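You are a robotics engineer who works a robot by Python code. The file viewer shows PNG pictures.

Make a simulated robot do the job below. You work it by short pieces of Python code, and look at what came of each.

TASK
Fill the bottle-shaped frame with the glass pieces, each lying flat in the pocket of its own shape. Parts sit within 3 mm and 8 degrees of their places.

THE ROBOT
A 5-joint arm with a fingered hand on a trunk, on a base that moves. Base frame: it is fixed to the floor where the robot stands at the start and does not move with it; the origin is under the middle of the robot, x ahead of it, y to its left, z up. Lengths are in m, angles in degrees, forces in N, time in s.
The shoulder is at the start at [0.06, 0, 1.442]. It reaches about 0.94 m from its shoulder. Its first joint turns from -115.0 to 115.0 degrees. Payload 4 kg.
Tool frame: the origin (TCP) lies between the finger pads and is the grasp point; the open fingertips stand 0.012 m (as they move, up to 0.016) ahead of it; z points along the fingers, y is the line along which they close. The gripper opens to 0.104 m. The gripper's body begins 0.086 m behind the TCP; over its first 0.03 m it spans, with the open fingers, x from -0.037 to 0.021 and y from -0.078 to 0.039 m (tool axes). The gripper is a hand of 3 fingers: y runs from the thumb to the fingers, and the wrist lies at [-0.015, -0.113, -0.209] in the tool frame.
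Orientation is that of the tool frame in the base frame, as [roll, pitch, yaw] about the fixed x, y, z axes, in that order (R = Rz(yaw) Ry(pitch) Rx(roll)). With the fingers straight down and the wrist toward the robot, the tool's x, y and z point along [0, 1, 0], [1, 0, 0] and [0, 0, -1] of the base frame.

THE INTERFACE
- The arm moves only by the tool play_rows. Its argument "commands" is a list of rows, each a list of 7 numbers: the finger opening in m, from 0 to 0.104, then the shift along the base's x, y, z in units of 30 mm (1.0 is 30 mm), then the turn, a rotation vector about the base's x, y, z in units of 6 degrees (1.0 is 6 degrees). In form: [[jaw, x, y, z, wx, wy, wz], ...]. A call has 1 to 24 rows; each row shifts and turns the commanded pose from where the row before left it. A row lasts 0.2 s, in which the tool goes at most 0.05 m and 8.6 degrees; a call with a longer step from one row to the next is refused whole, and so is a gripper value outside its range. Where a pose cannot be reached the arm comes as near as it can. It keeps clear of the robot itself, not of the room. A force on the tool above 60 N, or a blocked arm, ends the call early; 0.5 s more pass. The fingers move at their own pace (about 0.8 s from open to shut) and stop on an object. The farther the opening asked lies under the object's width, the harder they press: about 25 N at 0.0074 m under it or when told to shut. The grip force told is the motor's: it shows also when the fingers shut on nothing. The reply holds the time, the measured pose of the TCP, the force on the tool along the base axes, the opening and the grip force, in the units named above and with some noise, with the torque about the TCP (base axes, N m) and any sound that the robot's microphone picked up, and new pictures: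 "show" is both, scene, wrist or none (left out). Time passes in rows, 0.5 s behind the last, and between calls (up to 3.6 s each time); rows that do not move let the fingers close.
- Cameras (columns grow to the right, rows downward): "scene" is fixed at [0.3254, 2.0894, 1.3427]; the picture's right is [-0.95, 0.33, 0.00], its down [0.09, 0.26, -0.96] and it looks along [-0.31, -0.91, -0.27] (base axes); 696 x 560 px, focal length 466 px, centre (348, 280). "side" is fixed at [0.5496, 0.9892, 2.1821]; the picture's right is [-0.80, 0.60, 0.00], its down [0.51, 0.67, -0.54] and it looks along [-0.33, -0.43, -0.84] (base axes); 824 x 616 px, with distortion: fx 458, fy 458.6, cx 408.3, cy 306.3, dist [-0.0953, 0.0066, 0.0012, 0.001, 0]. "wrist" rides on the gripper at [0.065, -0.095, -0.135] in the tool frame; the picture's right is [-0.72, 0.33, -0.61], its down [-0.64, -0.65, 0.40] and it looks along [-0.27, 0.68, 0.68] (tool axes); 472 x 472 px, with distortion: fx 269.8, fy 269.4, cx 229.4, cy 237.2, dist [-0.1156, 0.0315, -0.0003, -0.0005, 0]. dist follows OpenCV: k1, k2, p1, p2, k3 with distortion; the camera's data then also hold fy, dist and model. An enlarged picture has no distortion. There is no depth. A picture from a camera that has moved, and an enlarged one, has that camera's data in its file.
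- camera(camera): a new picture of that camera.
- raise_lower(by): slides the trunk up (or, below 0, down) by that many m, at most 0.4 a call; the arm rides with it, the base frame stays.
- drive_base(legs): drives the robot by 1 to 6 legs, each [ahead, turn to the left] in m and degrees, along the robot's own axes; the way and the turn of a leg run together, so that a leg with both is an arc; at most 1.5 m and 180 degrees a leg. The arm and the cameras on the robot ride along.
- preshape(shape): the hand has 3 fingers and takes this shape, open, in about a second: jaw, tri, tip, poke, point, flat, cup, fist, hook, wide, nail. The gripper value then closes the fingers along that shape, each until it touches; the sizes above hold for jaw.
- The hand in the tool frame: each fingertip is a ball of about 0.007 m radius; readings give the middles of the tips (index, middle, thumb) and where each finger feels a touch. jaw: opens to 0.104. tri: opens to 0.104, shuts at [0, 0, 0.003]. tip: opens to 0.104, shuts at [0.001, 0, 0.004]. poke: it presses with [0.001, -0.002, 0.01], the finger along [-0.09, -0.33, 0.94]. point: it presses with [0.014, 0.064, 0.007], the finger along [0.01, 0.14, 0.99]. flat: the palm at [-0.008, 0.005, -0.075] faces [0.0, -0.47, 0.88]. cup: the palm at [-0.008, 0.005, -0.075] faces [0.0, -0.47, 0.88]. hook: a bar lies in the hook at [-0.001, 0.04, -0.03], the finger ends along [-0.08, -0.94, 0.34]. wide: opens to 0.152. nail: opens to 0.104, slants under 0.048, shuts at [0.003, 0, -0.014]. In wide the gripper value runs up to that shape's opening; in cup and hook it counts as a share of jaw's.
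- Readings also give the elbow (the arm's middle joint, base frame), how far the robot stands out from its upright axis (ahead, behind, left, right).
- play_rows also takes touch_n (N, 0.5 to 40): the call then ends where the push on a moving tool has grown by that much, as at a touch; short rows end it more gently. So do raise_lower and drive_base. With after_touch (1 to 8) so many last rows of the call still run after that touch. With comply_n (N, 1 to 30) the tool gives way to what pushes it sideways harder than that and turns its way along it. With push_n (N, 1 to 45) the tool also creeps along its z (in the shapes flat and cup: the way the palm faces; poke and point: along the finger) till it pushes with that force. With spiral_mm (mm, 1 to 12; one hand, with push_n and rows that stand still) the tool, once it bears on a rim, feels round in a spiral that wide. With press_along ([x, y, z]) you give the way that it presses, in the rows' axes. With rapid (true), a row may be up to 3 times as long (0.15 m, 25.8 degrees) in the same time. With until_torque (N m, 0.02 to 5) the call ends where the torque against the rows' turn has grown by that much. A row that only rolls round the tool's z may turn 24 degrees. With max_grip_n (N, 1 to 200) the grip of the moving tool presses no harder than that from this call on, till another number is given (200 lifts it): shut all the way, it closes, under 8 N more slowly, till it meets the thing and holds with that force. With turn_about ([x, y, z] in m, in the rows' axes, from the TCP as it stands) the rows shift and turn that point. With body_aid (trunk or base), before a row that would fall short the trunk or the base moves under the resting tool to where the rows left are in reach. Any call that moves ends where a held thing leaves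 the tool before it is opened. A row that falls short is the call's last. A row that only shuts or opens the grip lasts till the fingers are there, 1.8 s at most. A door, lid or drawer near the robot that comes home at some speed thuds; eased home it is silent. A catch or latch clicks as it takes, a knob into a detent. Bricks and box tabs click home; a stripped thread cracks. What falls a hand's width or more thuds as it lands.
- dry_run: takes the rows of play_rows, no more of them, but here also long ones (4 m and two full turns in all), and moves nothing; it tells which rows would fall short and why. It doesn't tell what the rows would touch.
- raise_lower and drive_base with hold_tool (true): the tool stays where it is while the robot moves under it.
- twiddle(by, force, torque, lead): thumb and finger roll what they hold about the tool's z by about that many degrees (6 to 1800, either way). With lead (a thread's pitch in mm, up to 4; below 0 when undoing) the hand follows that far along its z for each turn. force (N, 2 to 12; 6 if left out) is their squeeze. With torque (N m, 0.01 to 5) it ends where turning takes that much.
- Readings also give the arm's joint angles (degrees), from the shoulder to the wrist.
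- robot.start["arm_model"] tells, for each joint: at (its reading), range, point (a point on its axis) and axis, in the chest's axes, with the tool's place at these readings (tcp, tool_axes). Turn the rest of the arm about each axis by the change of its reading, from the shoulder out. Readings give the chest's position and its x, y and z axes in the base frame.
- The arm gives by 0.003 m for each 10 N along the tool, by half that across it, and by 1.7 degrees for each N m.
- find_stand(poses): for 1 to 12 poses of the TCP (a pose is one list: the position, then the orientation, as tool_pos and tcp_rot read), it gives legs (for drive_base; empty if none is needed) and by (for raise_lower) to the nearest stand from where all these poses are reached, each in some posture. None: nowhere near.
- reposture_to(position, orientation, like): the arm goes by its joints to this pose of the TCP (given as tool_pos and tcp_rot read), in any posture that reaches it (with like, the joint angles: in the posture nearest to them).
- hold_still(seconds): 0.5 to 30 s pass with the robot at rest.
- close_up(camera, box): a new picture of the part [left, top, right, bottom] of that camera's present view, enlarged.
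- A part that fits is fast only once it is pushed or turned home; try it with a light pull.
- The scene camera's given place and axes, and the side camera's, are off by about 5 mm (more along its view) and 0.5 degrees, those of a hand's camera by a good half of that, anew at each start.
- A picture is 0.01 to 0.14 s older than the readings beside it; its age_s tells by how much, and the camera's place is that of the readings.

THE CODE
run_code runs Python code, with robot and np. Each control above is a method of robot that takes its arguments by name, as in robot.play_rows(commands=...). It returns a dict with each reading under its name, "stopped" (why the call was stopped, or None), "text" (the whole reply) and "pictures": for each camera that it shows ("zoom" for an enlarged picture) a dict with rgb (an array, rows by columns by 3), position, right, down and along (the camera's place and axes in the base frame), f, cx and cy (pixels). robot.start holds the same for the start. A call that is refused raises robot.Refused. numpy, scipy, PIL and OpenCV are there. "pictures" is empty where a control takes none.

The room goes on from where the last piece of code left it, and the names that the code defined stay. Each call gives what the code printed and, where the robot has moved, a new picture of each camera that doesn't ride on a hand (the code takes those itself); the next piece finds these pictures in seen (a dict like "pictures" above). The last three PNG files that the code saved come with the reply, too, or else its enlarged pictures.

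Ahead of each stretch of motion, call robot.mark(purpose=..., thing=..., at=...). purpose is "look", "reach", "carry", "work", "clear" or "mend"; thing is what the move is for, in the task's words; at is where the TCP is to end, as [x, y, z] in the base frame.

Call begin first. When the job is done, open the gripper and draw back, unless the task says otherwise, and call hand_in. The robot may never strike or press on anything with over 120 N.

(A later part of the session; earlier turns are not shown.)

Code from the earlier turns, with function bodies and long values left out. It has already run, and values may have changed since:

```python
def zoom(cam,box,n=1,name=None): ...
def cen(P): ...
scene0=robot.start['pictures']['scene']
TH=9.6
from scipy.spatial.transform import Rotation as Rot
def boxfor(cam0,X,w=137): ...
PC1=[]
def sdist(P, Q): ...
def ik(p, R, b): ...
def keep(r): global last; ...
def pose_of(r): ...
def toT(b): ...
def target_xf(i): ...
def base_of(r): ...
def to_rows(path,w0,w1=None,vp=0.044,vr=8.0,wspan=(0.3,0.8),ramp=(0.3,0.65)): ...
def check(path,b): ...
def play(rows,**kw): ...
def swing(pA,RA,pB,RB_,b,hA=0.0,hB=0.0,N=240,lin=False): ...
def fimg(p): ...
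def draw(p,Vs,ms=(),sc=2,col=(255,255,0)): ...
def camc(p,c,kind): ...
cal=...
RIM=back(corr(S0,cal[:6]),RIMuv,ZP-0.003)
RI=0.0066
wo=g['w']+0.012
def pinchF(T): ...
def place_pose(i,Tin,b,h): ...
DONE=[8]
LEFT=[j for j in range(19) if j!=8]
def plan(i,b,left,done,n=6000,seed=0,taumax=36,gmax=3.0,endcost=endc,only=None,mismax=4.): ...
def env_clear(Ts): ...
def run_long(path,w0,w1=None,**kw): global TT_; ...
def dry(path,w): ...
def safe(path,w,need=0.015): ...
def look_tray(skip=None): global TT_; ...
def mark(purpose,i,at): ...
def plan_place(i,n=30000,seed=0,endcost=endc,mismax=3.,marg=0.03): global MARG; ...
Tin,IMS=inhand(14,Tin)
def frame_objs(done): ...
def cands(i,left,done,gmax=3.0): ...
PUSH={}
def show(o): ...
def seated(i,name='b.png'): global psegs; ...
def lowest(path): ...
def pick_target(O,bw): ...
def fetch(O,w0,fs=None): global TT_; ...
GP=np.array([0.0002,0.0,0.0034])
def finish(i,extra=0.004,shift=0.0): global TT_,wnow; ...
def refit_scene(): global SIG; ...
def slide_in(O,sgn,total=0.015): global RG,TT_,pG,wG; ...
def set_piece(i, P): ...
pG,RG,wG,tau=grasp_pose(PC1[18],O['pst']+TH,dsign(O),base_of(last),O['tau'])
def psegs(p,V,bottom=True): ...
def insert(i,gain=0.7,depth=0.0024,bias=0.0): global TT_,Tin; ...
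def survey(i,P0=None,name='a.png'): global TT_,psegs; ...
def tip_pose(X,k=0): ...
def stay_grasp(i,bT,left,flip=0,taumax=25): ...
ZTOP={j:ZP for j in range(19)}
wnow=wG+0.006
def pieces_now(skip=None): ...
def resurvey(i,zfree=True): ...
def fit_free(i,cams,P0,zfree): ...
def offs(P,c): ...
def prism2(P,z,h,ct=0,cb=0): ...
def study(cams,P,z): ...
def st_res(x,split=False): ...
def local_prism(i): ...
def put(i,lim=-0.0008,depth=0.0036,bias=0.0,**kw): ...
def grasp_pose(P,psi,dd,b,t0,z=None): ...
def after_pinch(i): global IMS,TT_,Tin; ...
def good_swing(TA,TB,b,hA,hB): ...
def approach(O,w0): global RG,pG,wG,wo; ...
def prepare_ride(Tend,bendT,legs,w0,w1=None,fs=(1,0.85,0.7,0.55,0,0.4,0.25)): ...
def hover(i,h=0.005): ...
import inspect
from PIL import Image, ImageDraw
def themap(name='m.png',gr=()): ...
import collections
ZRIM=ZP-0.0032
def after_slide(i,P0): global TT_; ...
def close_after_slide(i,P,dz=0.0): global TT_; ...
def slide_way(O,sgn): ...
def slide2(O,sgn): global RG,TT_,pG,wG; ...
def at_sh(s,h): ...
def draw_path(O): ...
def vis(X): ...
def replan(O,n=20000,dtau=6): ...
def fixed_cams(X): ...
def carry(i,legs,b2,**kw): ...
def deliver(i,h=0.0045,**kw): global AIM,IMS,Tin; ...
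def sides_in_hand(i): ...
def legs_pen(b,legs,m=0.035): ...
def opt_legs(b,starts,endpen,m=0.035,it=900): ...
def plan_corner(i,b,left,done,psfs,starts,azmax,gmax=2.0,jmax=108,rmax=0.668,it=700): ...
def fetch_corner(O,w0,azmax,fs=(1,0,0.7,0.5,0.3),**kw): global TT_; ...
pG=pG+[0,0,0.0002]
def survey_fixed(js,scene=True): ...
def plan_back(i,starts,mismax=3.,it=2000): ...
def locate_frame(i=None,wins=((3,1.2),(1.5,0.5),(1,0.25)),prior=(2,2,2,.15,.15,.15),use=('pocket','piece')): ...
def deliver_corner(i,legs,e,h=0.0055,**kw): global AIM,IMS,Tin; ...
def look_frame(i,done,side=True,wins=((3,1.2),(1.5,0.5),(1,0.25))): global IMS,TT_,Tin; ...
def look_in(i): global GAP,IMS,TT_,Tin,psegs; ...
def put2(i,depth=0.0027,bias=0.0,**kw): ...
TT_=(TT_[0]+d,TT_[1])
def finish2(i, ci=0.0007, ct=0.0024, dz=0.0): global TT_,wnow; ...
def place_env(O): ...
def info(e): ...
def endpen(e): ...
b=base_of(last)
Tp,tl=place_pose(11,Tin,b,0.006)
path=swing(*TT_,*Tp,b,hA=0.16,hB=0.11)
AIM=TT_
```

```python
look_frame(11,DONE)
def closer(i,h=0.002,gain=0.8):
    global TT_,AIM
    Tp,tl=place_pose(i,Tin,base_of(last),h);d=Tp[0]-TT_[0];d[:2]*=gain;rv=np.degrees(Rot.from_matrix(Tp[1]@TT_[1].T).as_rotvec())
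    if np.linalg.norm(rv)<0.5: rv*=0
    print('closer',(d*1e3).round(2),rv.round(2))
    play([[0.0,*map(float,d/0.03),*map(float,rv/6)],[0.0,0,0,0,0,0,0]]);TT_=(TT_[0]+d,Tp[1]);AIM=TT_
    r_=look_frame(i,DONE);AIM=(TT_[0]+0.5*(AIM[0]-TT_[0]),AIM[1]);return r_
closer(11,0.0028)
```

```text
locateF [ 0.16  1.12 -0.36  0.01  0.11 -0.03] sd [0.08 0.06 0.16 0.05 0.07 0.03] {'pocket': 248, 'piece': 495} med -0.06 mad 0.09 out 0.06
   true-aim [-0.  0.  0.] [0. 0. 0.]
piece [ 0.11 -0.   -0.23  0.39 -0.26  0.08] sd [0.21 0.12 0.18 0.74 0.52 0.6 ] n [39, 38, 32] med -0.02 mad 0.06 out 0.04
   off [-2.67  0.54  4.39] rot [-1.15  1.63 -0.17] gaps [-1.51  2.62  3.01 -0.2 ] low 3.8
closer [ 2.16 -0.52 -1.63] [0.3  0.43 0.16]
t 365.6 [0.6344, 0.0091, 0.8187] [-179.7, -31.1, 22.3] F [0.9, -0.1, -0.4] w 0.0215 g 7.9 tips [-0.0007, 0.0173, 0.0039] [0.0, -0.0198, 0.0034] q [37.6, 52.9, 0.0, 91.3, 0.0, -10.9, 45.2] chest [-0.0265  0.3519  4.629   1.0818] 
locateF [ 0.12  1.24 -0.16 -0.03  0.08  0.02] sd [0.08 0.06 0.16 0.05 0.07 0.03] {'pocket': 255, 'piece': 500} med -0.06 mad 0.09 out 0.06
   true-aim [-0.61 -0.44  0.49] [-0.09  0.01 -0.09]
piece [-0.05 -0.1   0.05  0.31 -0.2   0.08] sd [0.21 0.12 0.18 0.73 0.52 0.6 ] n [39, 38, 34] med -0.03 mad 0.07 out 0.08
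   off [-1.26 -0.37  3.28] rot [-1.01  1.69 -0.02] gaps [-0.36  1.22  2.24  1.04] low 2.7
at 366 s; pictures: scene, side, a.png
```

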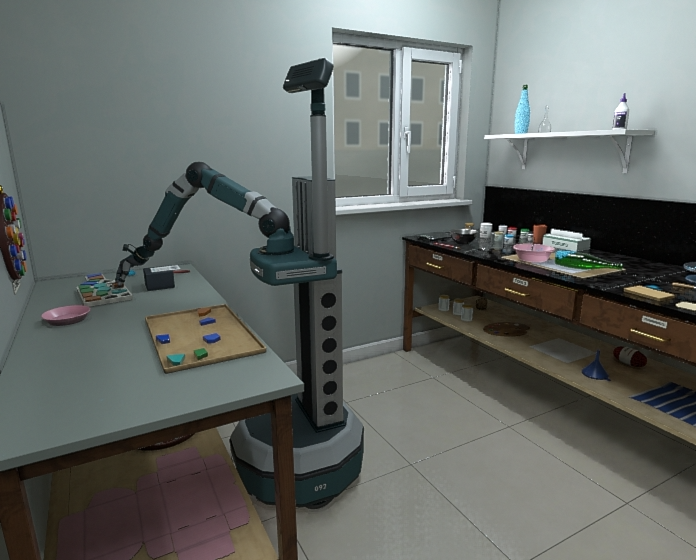

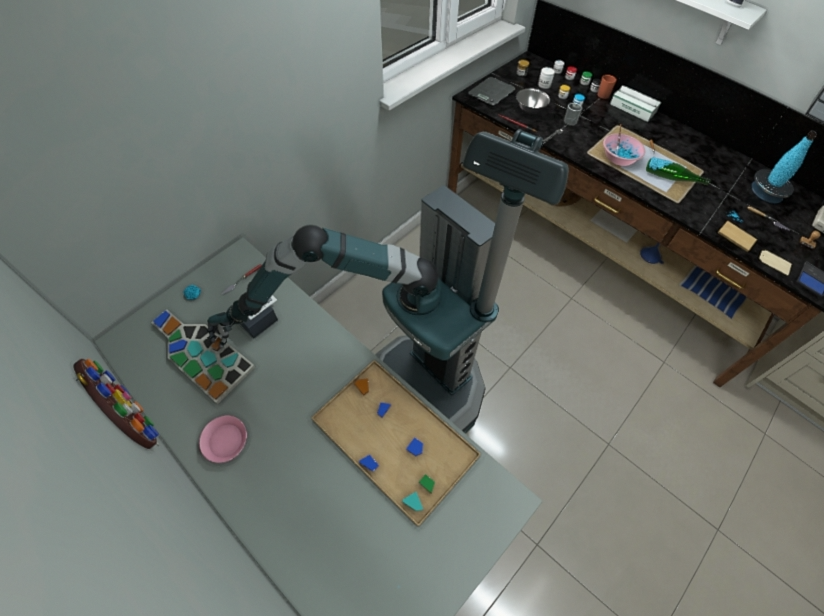

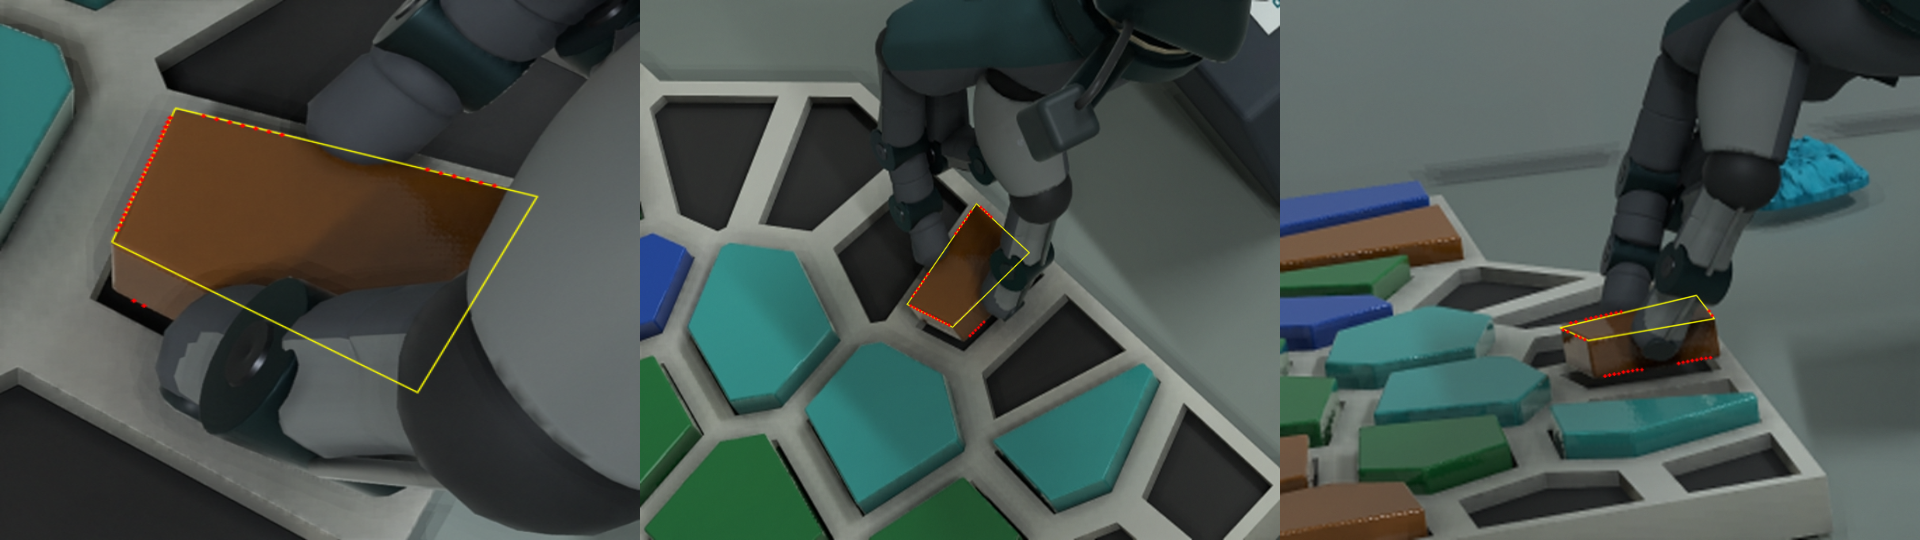

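```python
put2(11,depth=0.0034,ci=0.002,ct=0.002)
```

```text
insert [ 1.17  0.3  -6.53] [0. 0. 0.] tilt -1.8
t 367.5 [0.6367, 0.0099, 0.8123] [-179.7, -31.1, 22.4] F [-0.4, -0.5, -0.1] w 0.0215 g 7.5 tips [-0.0007, 0.0173, 0.0039] [0.0, -0.0198, 0.0034] q [37.5, 53.9, 0.0, 90.5, 0.0, -11.1, 45.3] chest [-0.0265  0.3519  4.6347  1.0817] STOP stopped in row 7: the force on the tool changed by as much as was asked; the commanded pose now lies on the row's line, as far along as the tool got
locateF [ 0.45  0.82 -0.35 -0.06  0.07 -0.02] sd [0.09 0.06 0.17 0.05 0.07 0.03] {'pocket': 230, 'piece': 491} med -0.06 mad 0.09 out 0.05
piece [-0.1  -0.14  0.13 -0.01 -0.03  0.2 ] sd [0.21 0.11 0.22 0.8  0.57 0.54] n [37, 32, 10] med -0.01 mad 0.08 out 0.00
   off [ 0.62 -0.1  -2.77] rot [-1.02  1.68  0.25] gaps [1.47 0.49 0.41 1.13] low -3.3
highest corner -1.8 gap 0.41 [[-0.0004, 0.0138, 0.0032], None, [-0.0026, -0.0144, 0.0027]]
sides 12.9 13.5 open 30.5 shift -0.3
t 369.9 [0.6338, 0.011, 0.8799] [-179.7, -31.1, 22.4] F [-0.9, -0.1, 0.1] w 0.0287 g 0.0 tips [-0.0005, 0.0221, 0.0037] [-0.0002, -0.023, 0.0031] q [37.5, 45.6, 0.0, 92.9, 0.0, -5.1, 45.3] chest [-0.0266  0.352   4.629   1.0818] 
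seated? shift [0.5 0.2 0.5] tilt [-1.5 -0.6  0.8] [42, 32]
at 370 s; pictures: scene, side, a.png, b.png
```

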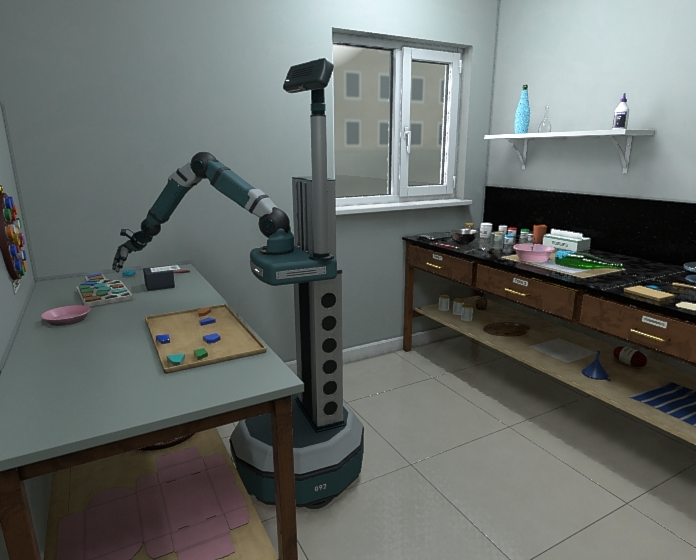

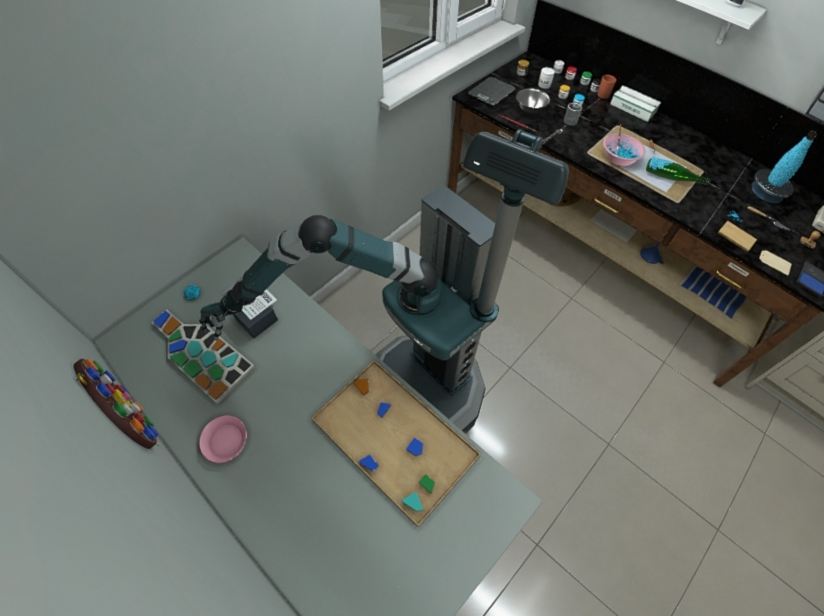

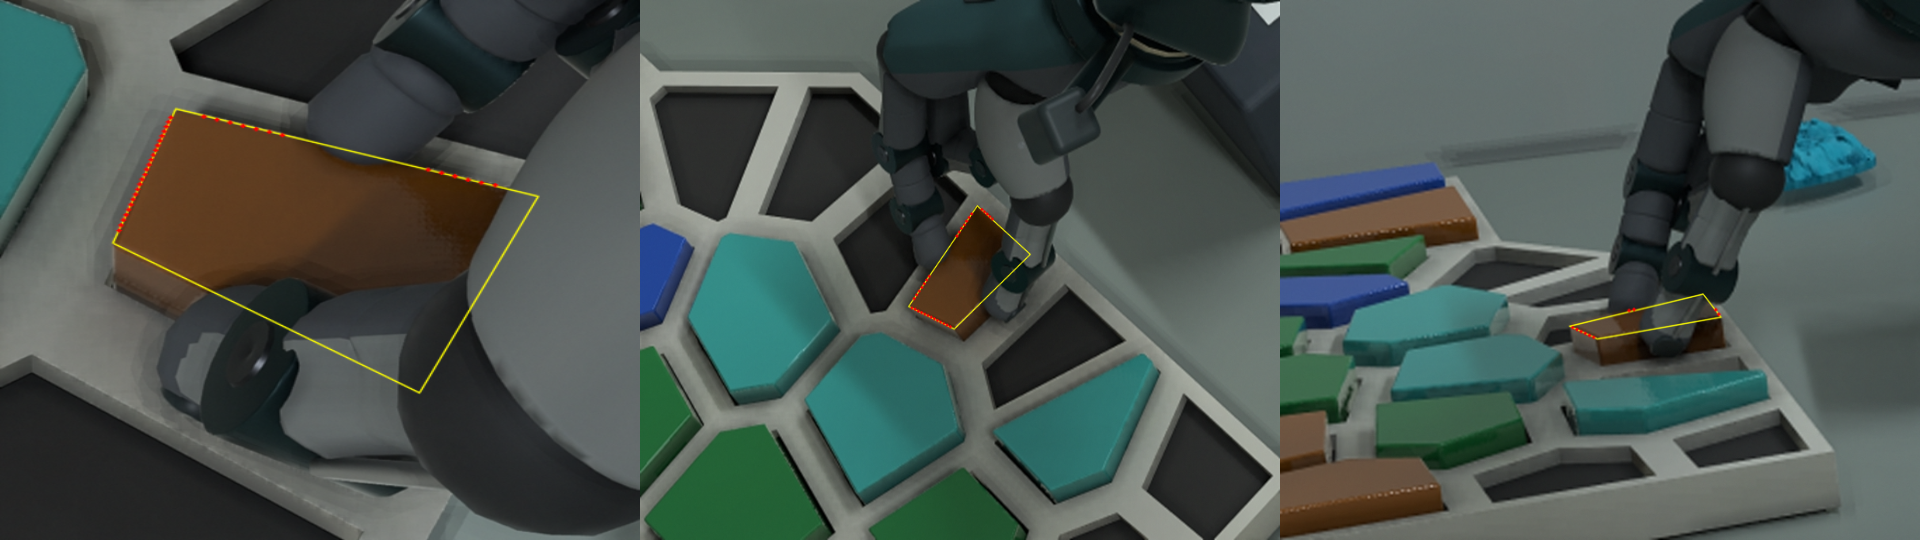

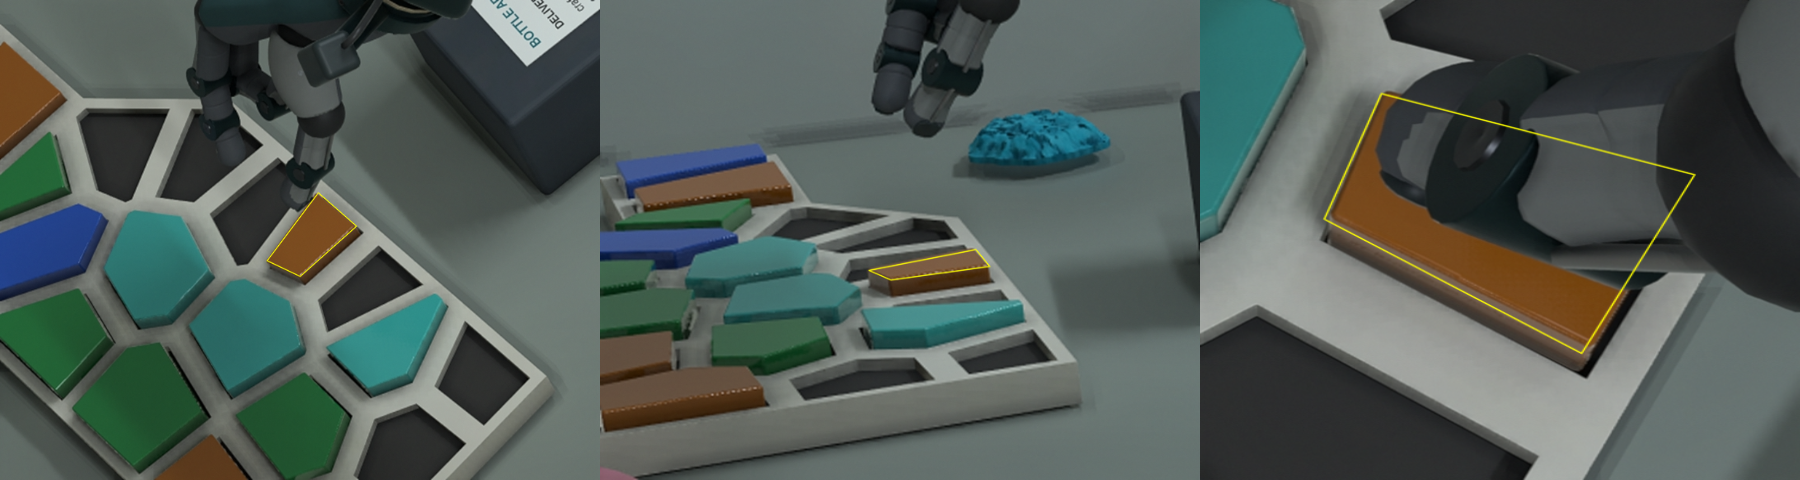

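```python
survey_fixed([11],scene=False)
bT=toT(base_of(last));OP={}
for i in (12,13,10,0):
    o=plan(i,bT,LEFT,DONE,n=30000,seed=1,taumax=38,gmax=3.0);OP[i]=o;print('piece',i,len(o))
    for x in o[:3]: show(x)
    if o: place_env(o[0])
themap(gr=[(i,OP[i][0]['g']) for i in OP if OP[i]])
```

```text
11 [ 0.58 -0.1   0.77] [57] mad 0.06
piece 12 89
p12 cost 8.2 g 0.8(a14 off0 vm8 cl61) tau -9 flip 0 psf -6 az 9/-18 rho 0.38/0.53 mis 0.0 [[-0.19, -42.94]] [ -0.14   0.44 -47.91] [[0.28, -27.04]] [ -0.     0.19 -74.95]
      room index/thumb [ 0.4 22.3]
p12 cost 8.2 g 0.8(a14 off1 vm7 cl62) tau -8 flip 0 psf -6 az 10/-16 rho 0.37/0.55 mis 0.0 [[-0.18, -39.31]] [ -0.13   0.43 -44.28] [[0.27, -41.74]] [ -0.02   0.19 -86.03]
      room index/thumb [ 0.4 22.9]
p12 cost 8.2 g 0.8(a14 off0 vm8 cl61) tau -9 flip 0 psf -6 az 8/-18 rho 0.41/0.52 mis 0.0 [[-0.22, -34.27]] [ -0.17   0.43 -39.25] [[0.3, -30.09]] [  0.     0.2  -69.34]
      room index/thumb [ 0.4 22.3]
      pick q [-57.  37. 124. -19. -14.] place q [-57.  49.  93.  -0. -14.] tilt -0.0 box/wall [0.046 0.271] [0.47  0.504]
piece 13 37
p13 cost 10.6 g 1.2(a20 off0 vm17 cl20) tau 17 flip 0 psf -69 az -0/-48 rho 0.37/0.65 mis -0.4 [[-0.21, 19.17]] [-0.18  0.33 14.2 ] [[0.22, -9.07]] [0.03 0.37 5.12]
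      room index/thumb [38.2 28.9]
p13 cost 10.7 g 1.1(a19 off1 vm17 cl17) tau 20 flip 0 psf -72 az -0/-48 rho 0.35/0.65 mis 0.0 [[-0.2, 26.38]] [-0.16  0.32 21.41] [[0.2, -13.98]] [0.03 0.37 7.43]
      room index/thumb [40.6 28.6]
p13 cost 10.8 g 1.1(a19 off1 vm17 cl17) tau 20 flip 0 psf -72 az -0/-48 rho 0.38/0.64 mis 0.0 [[-0.23, 22.66]] [-0.19  0.33 17.69] [[0.23, -13.57]] [0.03 0.37 4.12]
      room index/thumb [40.6 28.6]
      pick q [ 15.  38. 126. -24.  27.] place q [53. 70. 53. 17. 27.] tilt 0.3 box/wall [0.055 0.223] [0.341 0.519]
piece 10 10
p10 cost 13.0 g 0.2(a2 off1 vm13 cl67) tau 8 flip 1 psf 7 az 19/18 rho 0.66/0.58 mis 0.0 [[-0.23, -80.74], [-0.03, 10.01]] [ -0.12   0.54 -75.71] [[0.69, -8.98]] [ -0.01  -0.14 -84.69]
      room index/thumb [ 0.2 19. ]
p10 cost 13.3 g 0.4(a2 off3 vm9 cl63) tau 7 flip 1 psf 7 az 17/16 rho 0.64/0.58 mis 0.0 [[-0.04, -39.25], [-0.23, -36.95]] [ -0.1    0.56 -81.17] [[0.69, -2.59]] [ -0.01  -0.12 -83.76]
      room index/thumb [ 0.2 15. ]
p10 cost 13.5 g 0.2(a3 off1 vm13 cl63) tau -10 flip 1 psf 10 az -1/-3 rho 0.64/0.56 mis 0.0 [[-0.12, -70.62], [-0.3, 2.87]] [ -0.13   0.71 -72.73] [[0.6, -11.9]] [ -0.02   0.12 -84.63]
      room index/thumb [ 0.2 15.5]
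      pick q [ -95.   72.   49.   97. -167.] place q [-102.   57.   78.    8.   13.] tilt -0.1 box/wall [0.086 0.232] [0.615 0.39 ]
piece 0 13
p0 cost 18.3 g 1.6(a14 off5 vm7 cl8) tau -33 flip 0 psf 35 az 29/-1 rho 0.55/0.54 mis 0.0 [[-0.2, -64.29]] [ -0.12   0.46 -69.26] [[0.61, -23.45]] [ -0.02  -0.13 -92.71]
      room index/thumb [ 0.1 37. ]
p0 cost 18.3 g 1.6(a14 off5 vm7 cl8) tau -33 flip 0 psf 35 az 29/-1 rho 0.56/0.56 mis 0.0 [[-0.2, -57.61]] [ -0.13   0.46 -62.58] [[0.61, -35.79]] [ -0.03  -0.13 -98.36]
      room index/thumb [ 0.1 37. ]
p0 cost 18.4 g 2.0(a11 off4 vm4 cl10) tau -30 flip 0 psf 32 az 29/-1 rho 0.57/0.56 mis 0.0 [[-0.21, -57.58]] [ -0.13   0.46 -62.55] [[0.61, -33.81]] [ -0.02  -0.13 -96.36]
      room index/thumb [ 0.1 37.5]
      pick q [-99.  57.  85. -10. -47.] place q [-92.  54.  88. -10. -47.] tilt 0.0 box/wall [-0.     0.213] [0.682 0.386]
at 370 s; pictures: m.png
```

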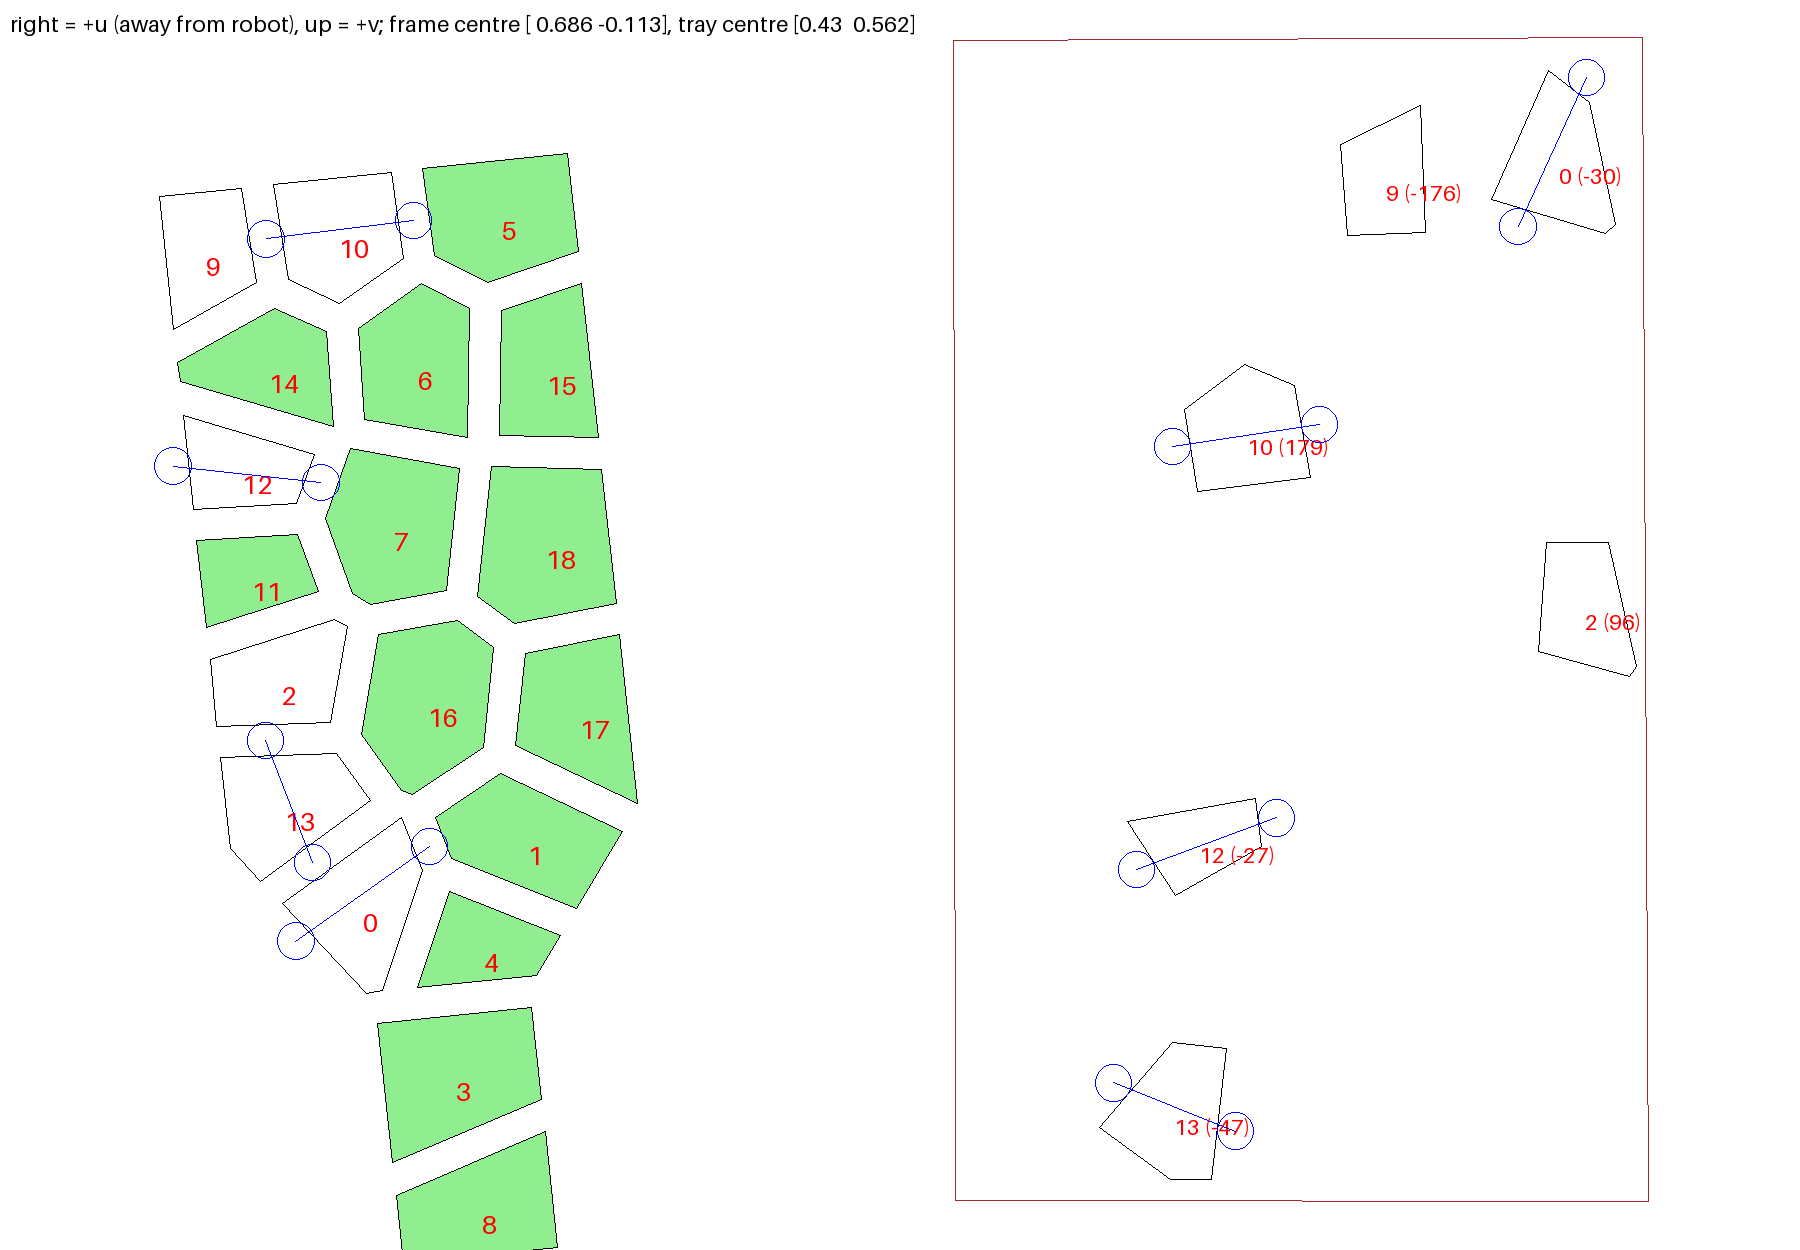

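```python
PUSH[0]=True;PUSH[13]=True
for i,dn in((0,[]),(13,[0])):
    G=cands(i,[j for j in LEFT if j not in dn],DONE+dn,4.0);d=collections.defaultdict(list);th=target_xf(i)[0]
    for c,g,Bf,nbd,cl in G: d[round((g['al']+th-TH+110)%180-110)].append((round(c,2),round(g['a']),round(g['off']*1e3,1),round(g['vm']*1e3,1),(nbd*1e3).round(1).tolist(),round(cl*1e3,1),round(g['cl'][19]*1e3,1)))
    print('piece',i)
    for k in sorted(d): print('  psf',k,[float(x) if not isinstance(x,list) else x for x in min(d[k])])
PUSH[13]=False
o=plan(0,bT,LEFT,DONE,n=30000,seed=1,taumax=30,gmax=3.0,only=lambda g:(g['al']+target_xf(0)[0]-TH+110)%180-110<0)
for x in o[:3]: show(x);place_env(x)
OP[0]=o
```

```text
piece 0
  psf -40 [1.76, 23.0, 0.2, 19.2, [0.3, 34.5], 20.9, 1.4]
  psf -37 [1.24, 19.0, 0.1, 17.8, [0.3, 35.9], 20.3, 1.6]
  psf -34 [1.55, 21.0, 0.1, 16.4, [0.3, 37.3], 19.7, 1.9]
  psf -31 [2.14, 25.0, 0.1, 15.0, [0.4, 38.8], 19.1, 2.2]
  psf 26 [3.82, 18.0, 7.3, 3.7, [0.1, 43.9], 22.1, 10.2]
  psf 29 [2.81, 15.0, 6.3, 4.5, [0.1, 41.2], 24.7, 9.8]
  psf 32 [1.91, 11.0, 6.3, 6.2, [0.1, 39.6], 26.2, 8.7]
  psf 35 [1.56, 14.0, 5.2, 7.0, [0.1, 37.0], 28.6, 8.2]
  psf 38 [1.52, 18.0, 3.2, 6.8, [0.1, 33.5], 32.0, 8.3]
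  psf 41 [1.77, 22.0, 2.1, 7.6, [0.1, 31.0], 34.3, 7.8]
  psf 44 [2.2, 25.0, 0.1, 7.4, [0.1, 27.5], 37.6, 7.9]
piece 13
  psf -75 [1.77, 23.0, 0.1, 16.7, [0.1, 26.1], 66.2, 17.1]
  psf -72 [1.25, 19.0, 0.1, 18.0, [0.1, 27.5], 67.5, 18.5]
  psf -69 [1.42, 20.0, 0.1, 16.6, [0.1, 28.9], 68.8, 19.8]
  psf -66 [1.97, 24.0, 0.0, 15.1, [0.1, 30.4], 70.1, 21.1]
  psf 15 [1.79, 22.0, 1.3, 7.3, [0.1, 35.4], 45.7, 3.0]
  psf 18 [1.26, 19.0, 0.3, 8.2, [0.1, 33.4], 45.4, 1.5]
  psf 21 [0.87, 15.0, 0.2, 8.5, [0.1, 32.1], 44.7, 0.5]
  psf 24 [1.29, 19.0, 0.2, 6.9, [0.1, 30.9], 44.2, -0.4]
  psf 27 [2.11, 22.0, 1.2, 6.0, [0.1, 30.4], 43.5, -0.8]
  psf 30 [4.15, 16.0, 8.5, 3.4, [0.1, 18.6], 46.8, -5.8]
  psf 33 [3.12, 12.0, 6.5, 3.1, [0.1, 19.0], 45.3, -5.8]
  psf 36 [2.32, 8.0, 5.5, 3.8, [0.1, 18.3], 44.4, -5.8]
  psf 39 [1.61, 4.0, 5.5, 5.5, [0.1, 16.6], 43.9, -5.8]
  psf 42 [1.47, 7.0, 5.6, 6.2, [0.1, 15.0], 43.5, -5.8]
  psf 45 [2.27, 11.0, 5.6, 4.4, [0.1, 13.4], 43.1, -5.8]
  psf 48 [3.15, 15.0, 6.5, 3.7, [0.1, 10.8], 43.0, -5.7]
p0 cost 11.7 g 1.2(a19 off0 vm18 cl20) tau 16 flip 0 psf -37 az 13/-17 rho 0.66/0.66 mis 0.0 [[-0.39, -70.82]] [ -0.25   0.59 -75.79] [[0.57, 0.28]] [ -0.11   0.04 -75.51]
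      room index/thumb [ 0.3 35.9]
      pick q [-89.  73.  48.  19.  25.] place q [-58.  72.  48.  20.  25.] tilt 0.0 box/wall [0.089 0.181] [0.684 0.369]
p0 cost 11.7 g 1.2(a19 off0 vm18 cl20) tau 14 flip 0 psf -37 az 12/-19 rho 0.66/0.65 mis 0.0 [[-0.41, -77.69]] [ -0.24   0.61 -82.66] [[0.58, 13.81]] [ -0.1    0.06 -68.85]
      room index/thumb [ 0.3 35.9]
      pick q [-94.  72.  50.  19.  23.] place q [-50.  70.  51.  19.  23.] tilt -0.0 box/wall [0.089 0.183] [0.689 0.369]
p0 cost 11.7 g 1.2(a19 off0 vm18 cl20) tau 17 flip 0 psf -37 az 14/-16 rho 0.66/0.65 mis 0.0 [[-0.38, -66.88]] [ -0.25   0.57 -71.85] [[0.57, -6.23]] [ -0.1    0.03 -78.08]
      room index/thumb [ 0.3 35.9]
      pick q [-86.  73.  48.  19.  26.] place q [-62.  70.  53.  18.  26.] tilt -0.0 box/wall [0.088 0.18 ] [0.681 0.369]
at 370 s; pictures: none, as the robot has not moved
```

```python
O=OP[0][1];O['cl']=0.0050
fetch(O,wnow)
e,ts,z,total=slide_way(O,-1)
```

```text
ride f 0 z 0.93 box 0.04 wall 0.13
   q min [37. 40. 93. -5. 45.] max [37. 46. 93.  0. 45.] box 0.068 wall 0.280 every row is in reach
t 370.9 [0.6358, 0.011, 0.9324] [-179.7, -31.1, 22.4] F [-0.4, -0.4, 0.8] w 0.0287 g 0.0 tips [-0.0005, 0.0221, 0.0037] [-0.0002, -0.023, 0.0031] q [37.5, 40.0, 0.0, 92.8, 0.0, 0.6, 45.3] chest [-0.0266  0.352   4.629   1.0818] 
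   read-aim [-0.53  0.1   2.4 ] [-0.08 -0.01 -0.04]
t 375.0 [-0.5259, -0.1572, 0.9317] [-179.7, -31.1, -54.6] F [-0.3, -0.3, -0.2] w 0.0287 g 0.1 tips [-0.0005, 0.0221, 0.0037] [-0.0002, -0.023, 0.0031] q [37.5, 40.0, 0.0, 92.8, 0.0, 0.5, 45.3] chest [ -0.3432   0.5651 -72.3623   1.0808] 
   landed [ -0.244   0.614 -81.962] error [-2. -0.] 0.7 clear 0.273
grasp tau 14.3 w 35.3 open 42.3 [-93.  72.  49.  20.  23.]
   q min [-93.  40.  50.   1.  23.] max [37. 70. 93. 22. 45.] box 0.075 wall 0.260 every row is in reach
t 379.3 [0.2312, 0.0169, 0.9023] [179.6, -22.3, 19.7] F [1.0, 0.1, 0.2] w 0.0389 g 0.0 tips [-0.0002, 0.0289, 0.005] [0.0003, -0.0296, 0.0033] q [-28.4, 50.9, 0.0, 75.1, 0.0, 11.3, 34.0] chest [ -0.343    0.5652 -72.3677   1.0808] 
   read-aim [-0.16 -1.52 -0.73] [ 0.15  0.15 -0.03]
t 384.0 [0.3998, 0.8145, 0.8139] [-179.9, -14.2, 93.1] F [0.2, 0.9, -0.3] w 0.0389 g 0.1 tips [-0.0002, 0.0289, 0.005] [0.0003, -0.0296, 0.0033] q [-93.5, 70.4, 0.0, 49.7, 0.0, 20.7, 22.9] chest [ -0.343    0.5653 -72.3677   1.0808] 
   read-aim [ 1.6  -2.13 -1.78] [-0.07  0.09  0.12]
locate [-1.54  0.16  0.4  -0.01  0.01  0.05] sd [0.11 0.16 0.29 0.12 0.12 0.1 ] n 141 med 0.02 mad 0.06 out 0.01
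   true-aim [-0.43 -1.1  -1.68]
start s 5.6 total 3.0 free run 3.5
at 384 s; pictures: scene, side, a.png
```

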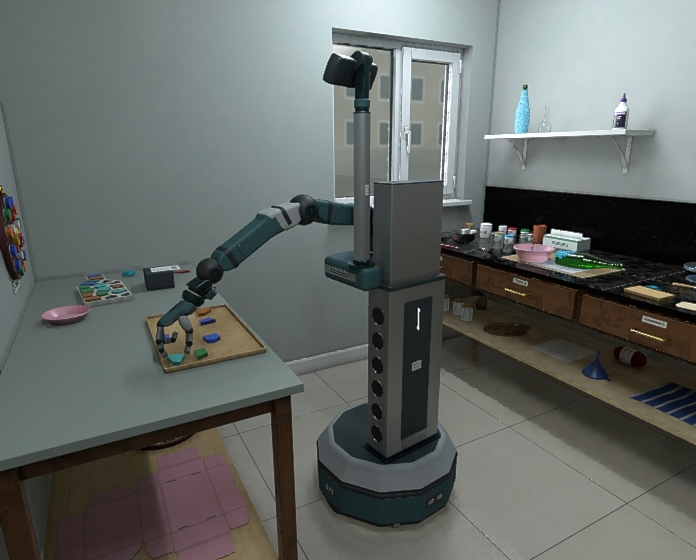

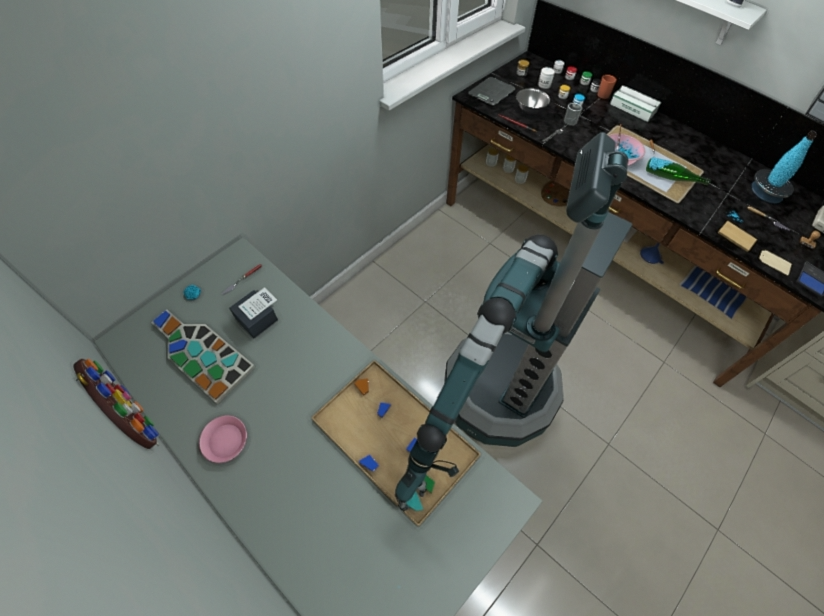

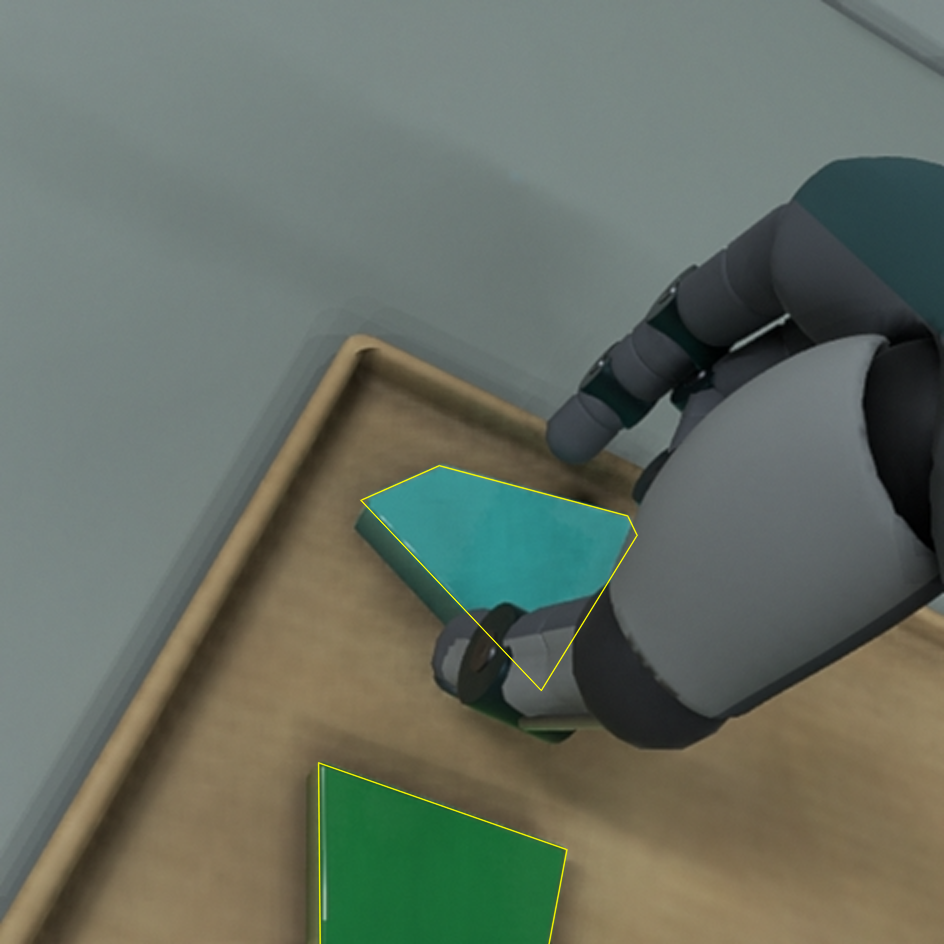

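```python
p00=pG.copy()
q=p00+e*0.0015+[0,0,0.0072];d=q-TT_[0];d[:2]*=0.8;print((d*1e3).round(1))
rows=[[wo,*map(float,d*np.array([1,1,0.55])/0.03),0,0,0],[wo,*map(float,d*np.array([0,0,0.45])/0.03),0,0,0]]
r=play(rows,touch_n=3);TT_=(q,RG);TT_,_=look_tray();print(r.get('touch'))
Gn=TT_[0]+TT_[1]@GP;Bi=Gn-e*(wo/2+RI);print('h',(Gn[2]-ZRIM)*1e3,'s',-sdist(RIM,Bi[None,:2])[0][0]*1e3,'to piece',sdist(PC1[0],Bi[None,:2])[0][0]*1e3)
c1=camc(zoom('scene',boxfor(scene0,Bi,30)),cal,'scene');fimg(c1);eu=pinchF(TT_)[:,0];ez=np.array([0,0,1.])
im=draw(c1,[np.array([Bi+r_*(np.cos(a)*eu+np.sin(a)*ez) for a in np.linspace(0,2*np.pi,24,endpoint=False)]) for r_ in(0.0066,)]+[np.c_[RIM,np.full(4,ZRIM)]],sc=1);Image.fromarray(im).resize((1044,840)).save('a.png')
```

```text
[-0.9  0.8 -7.1]
t 384.9 [0.398, 0.8157, 0.8102] [-179.9, -14.3, 93.1] F [-0.1, 0.2, 0.7] w 0.0389 g 0.1 tips [-0.0002, 0.0289, 0.005] [0.0003, -0.0296, 0.0033] q [-93.6, 70.9, 0.0, 49.7, 0.0, 20.1, 23.0] chest [ -0.343    0.5653 -72.3623   1.0808] 
locate [-0.55  0.3  -0.86 -0.01  0.01  0.05] sd [0.11 0.15 0.28 0.12 0.12 0.1 ] n 144 med -0.01 mad 0.05 out 0.01
   true-aim [0.14 0.06 1.73]
None
h 10.82621915165516 s 6.931992757331279 to piece 8.64296159248945
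at 385 s; pictures: scene, side, a.png
```

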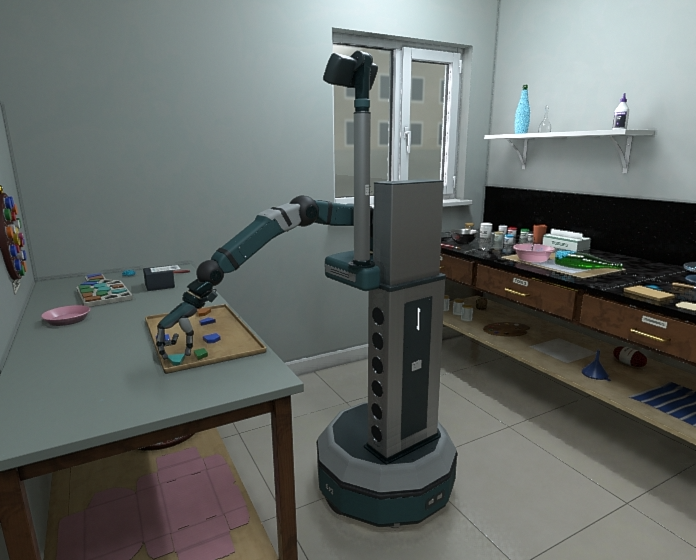

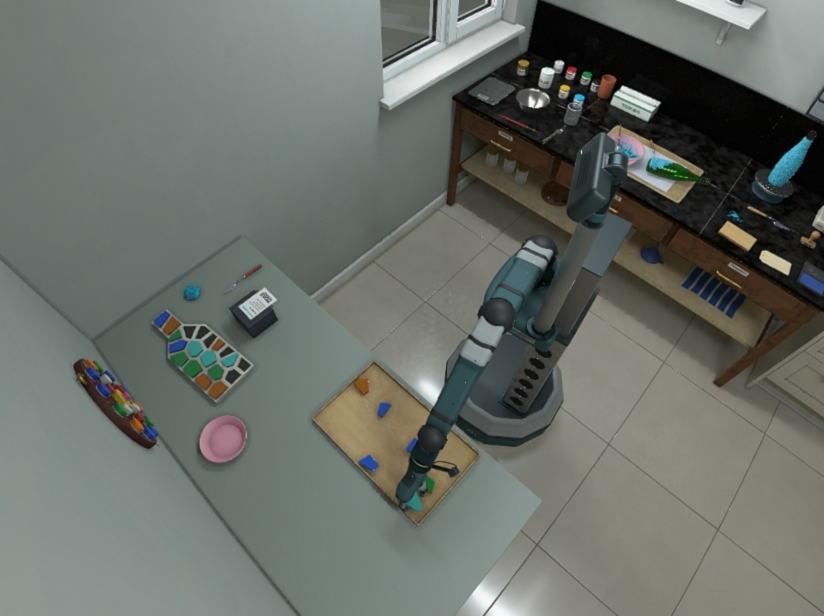

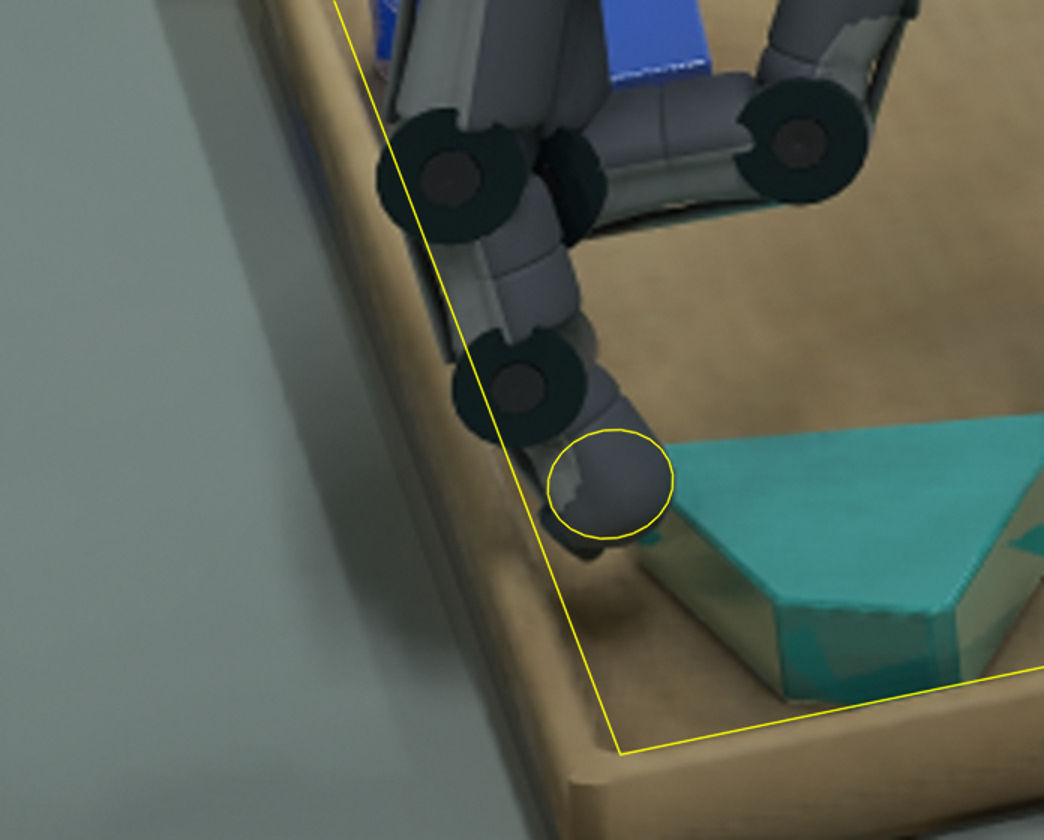

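```python
q=p00+e*0.0024+[0,0,0.0005];d=q-TT_[0];print((d*1e3).round(1))
rows=[[wo,*map(float,d*np.array(k)/0.03),0,0,0] for k in((0.2,0.2,0.4),(0.5,0.5,0.35),(0.3,0.3,0.25))]
r=play(rows,touch_n=3);TT_=(q,RG) if not r['stopped'] else pose_of(r);print(r.get('touch'));pG=q
P=after_slide(0,(np.r_[cen(PC1[0]),ZTOP[0]],np.eye(3)))
```

```text
[-1.  -0.1 -8.4]
t 385.9 [0.3962, 0.8175, 0.8021] [-179.9, -14.3, 93.0] F [-0.9, -0.1, -0.3] w 0.0389 g 0.1 tips [-0.0002, 0.0289, 0.005] [0.0003, -0.0296, 0.0033] q [-93.6, 71.5, 0.0, 49.8, 0.0, 19.4, 23.0] chest [ -0.343    0.5652 -72.3677   1.0808] 
None
locate [-0.03 -1.51 -0.19 -0.   -0.    0.03] sd [0.13 0.22 0.54 0.12 0.12 0.11] n 96 med -0.01 mad 0.03 out 0.00
   true-aim [ 0.3  -0.68  0.9 ]
piece [ 0.09  0.2  -0.07 -0.18 -0.09 -0.35] sd [0.1  0.16 0.12 0.27 0.33 0.38] n [55, 52, 74] med -0.04 mad 0.10 out 0.14
hand-aim [ 0.3  -0.68  0.9 ] moved [0.07 0.18] turned -0.3
at 386 s; pictures: scene, side, c.png
```

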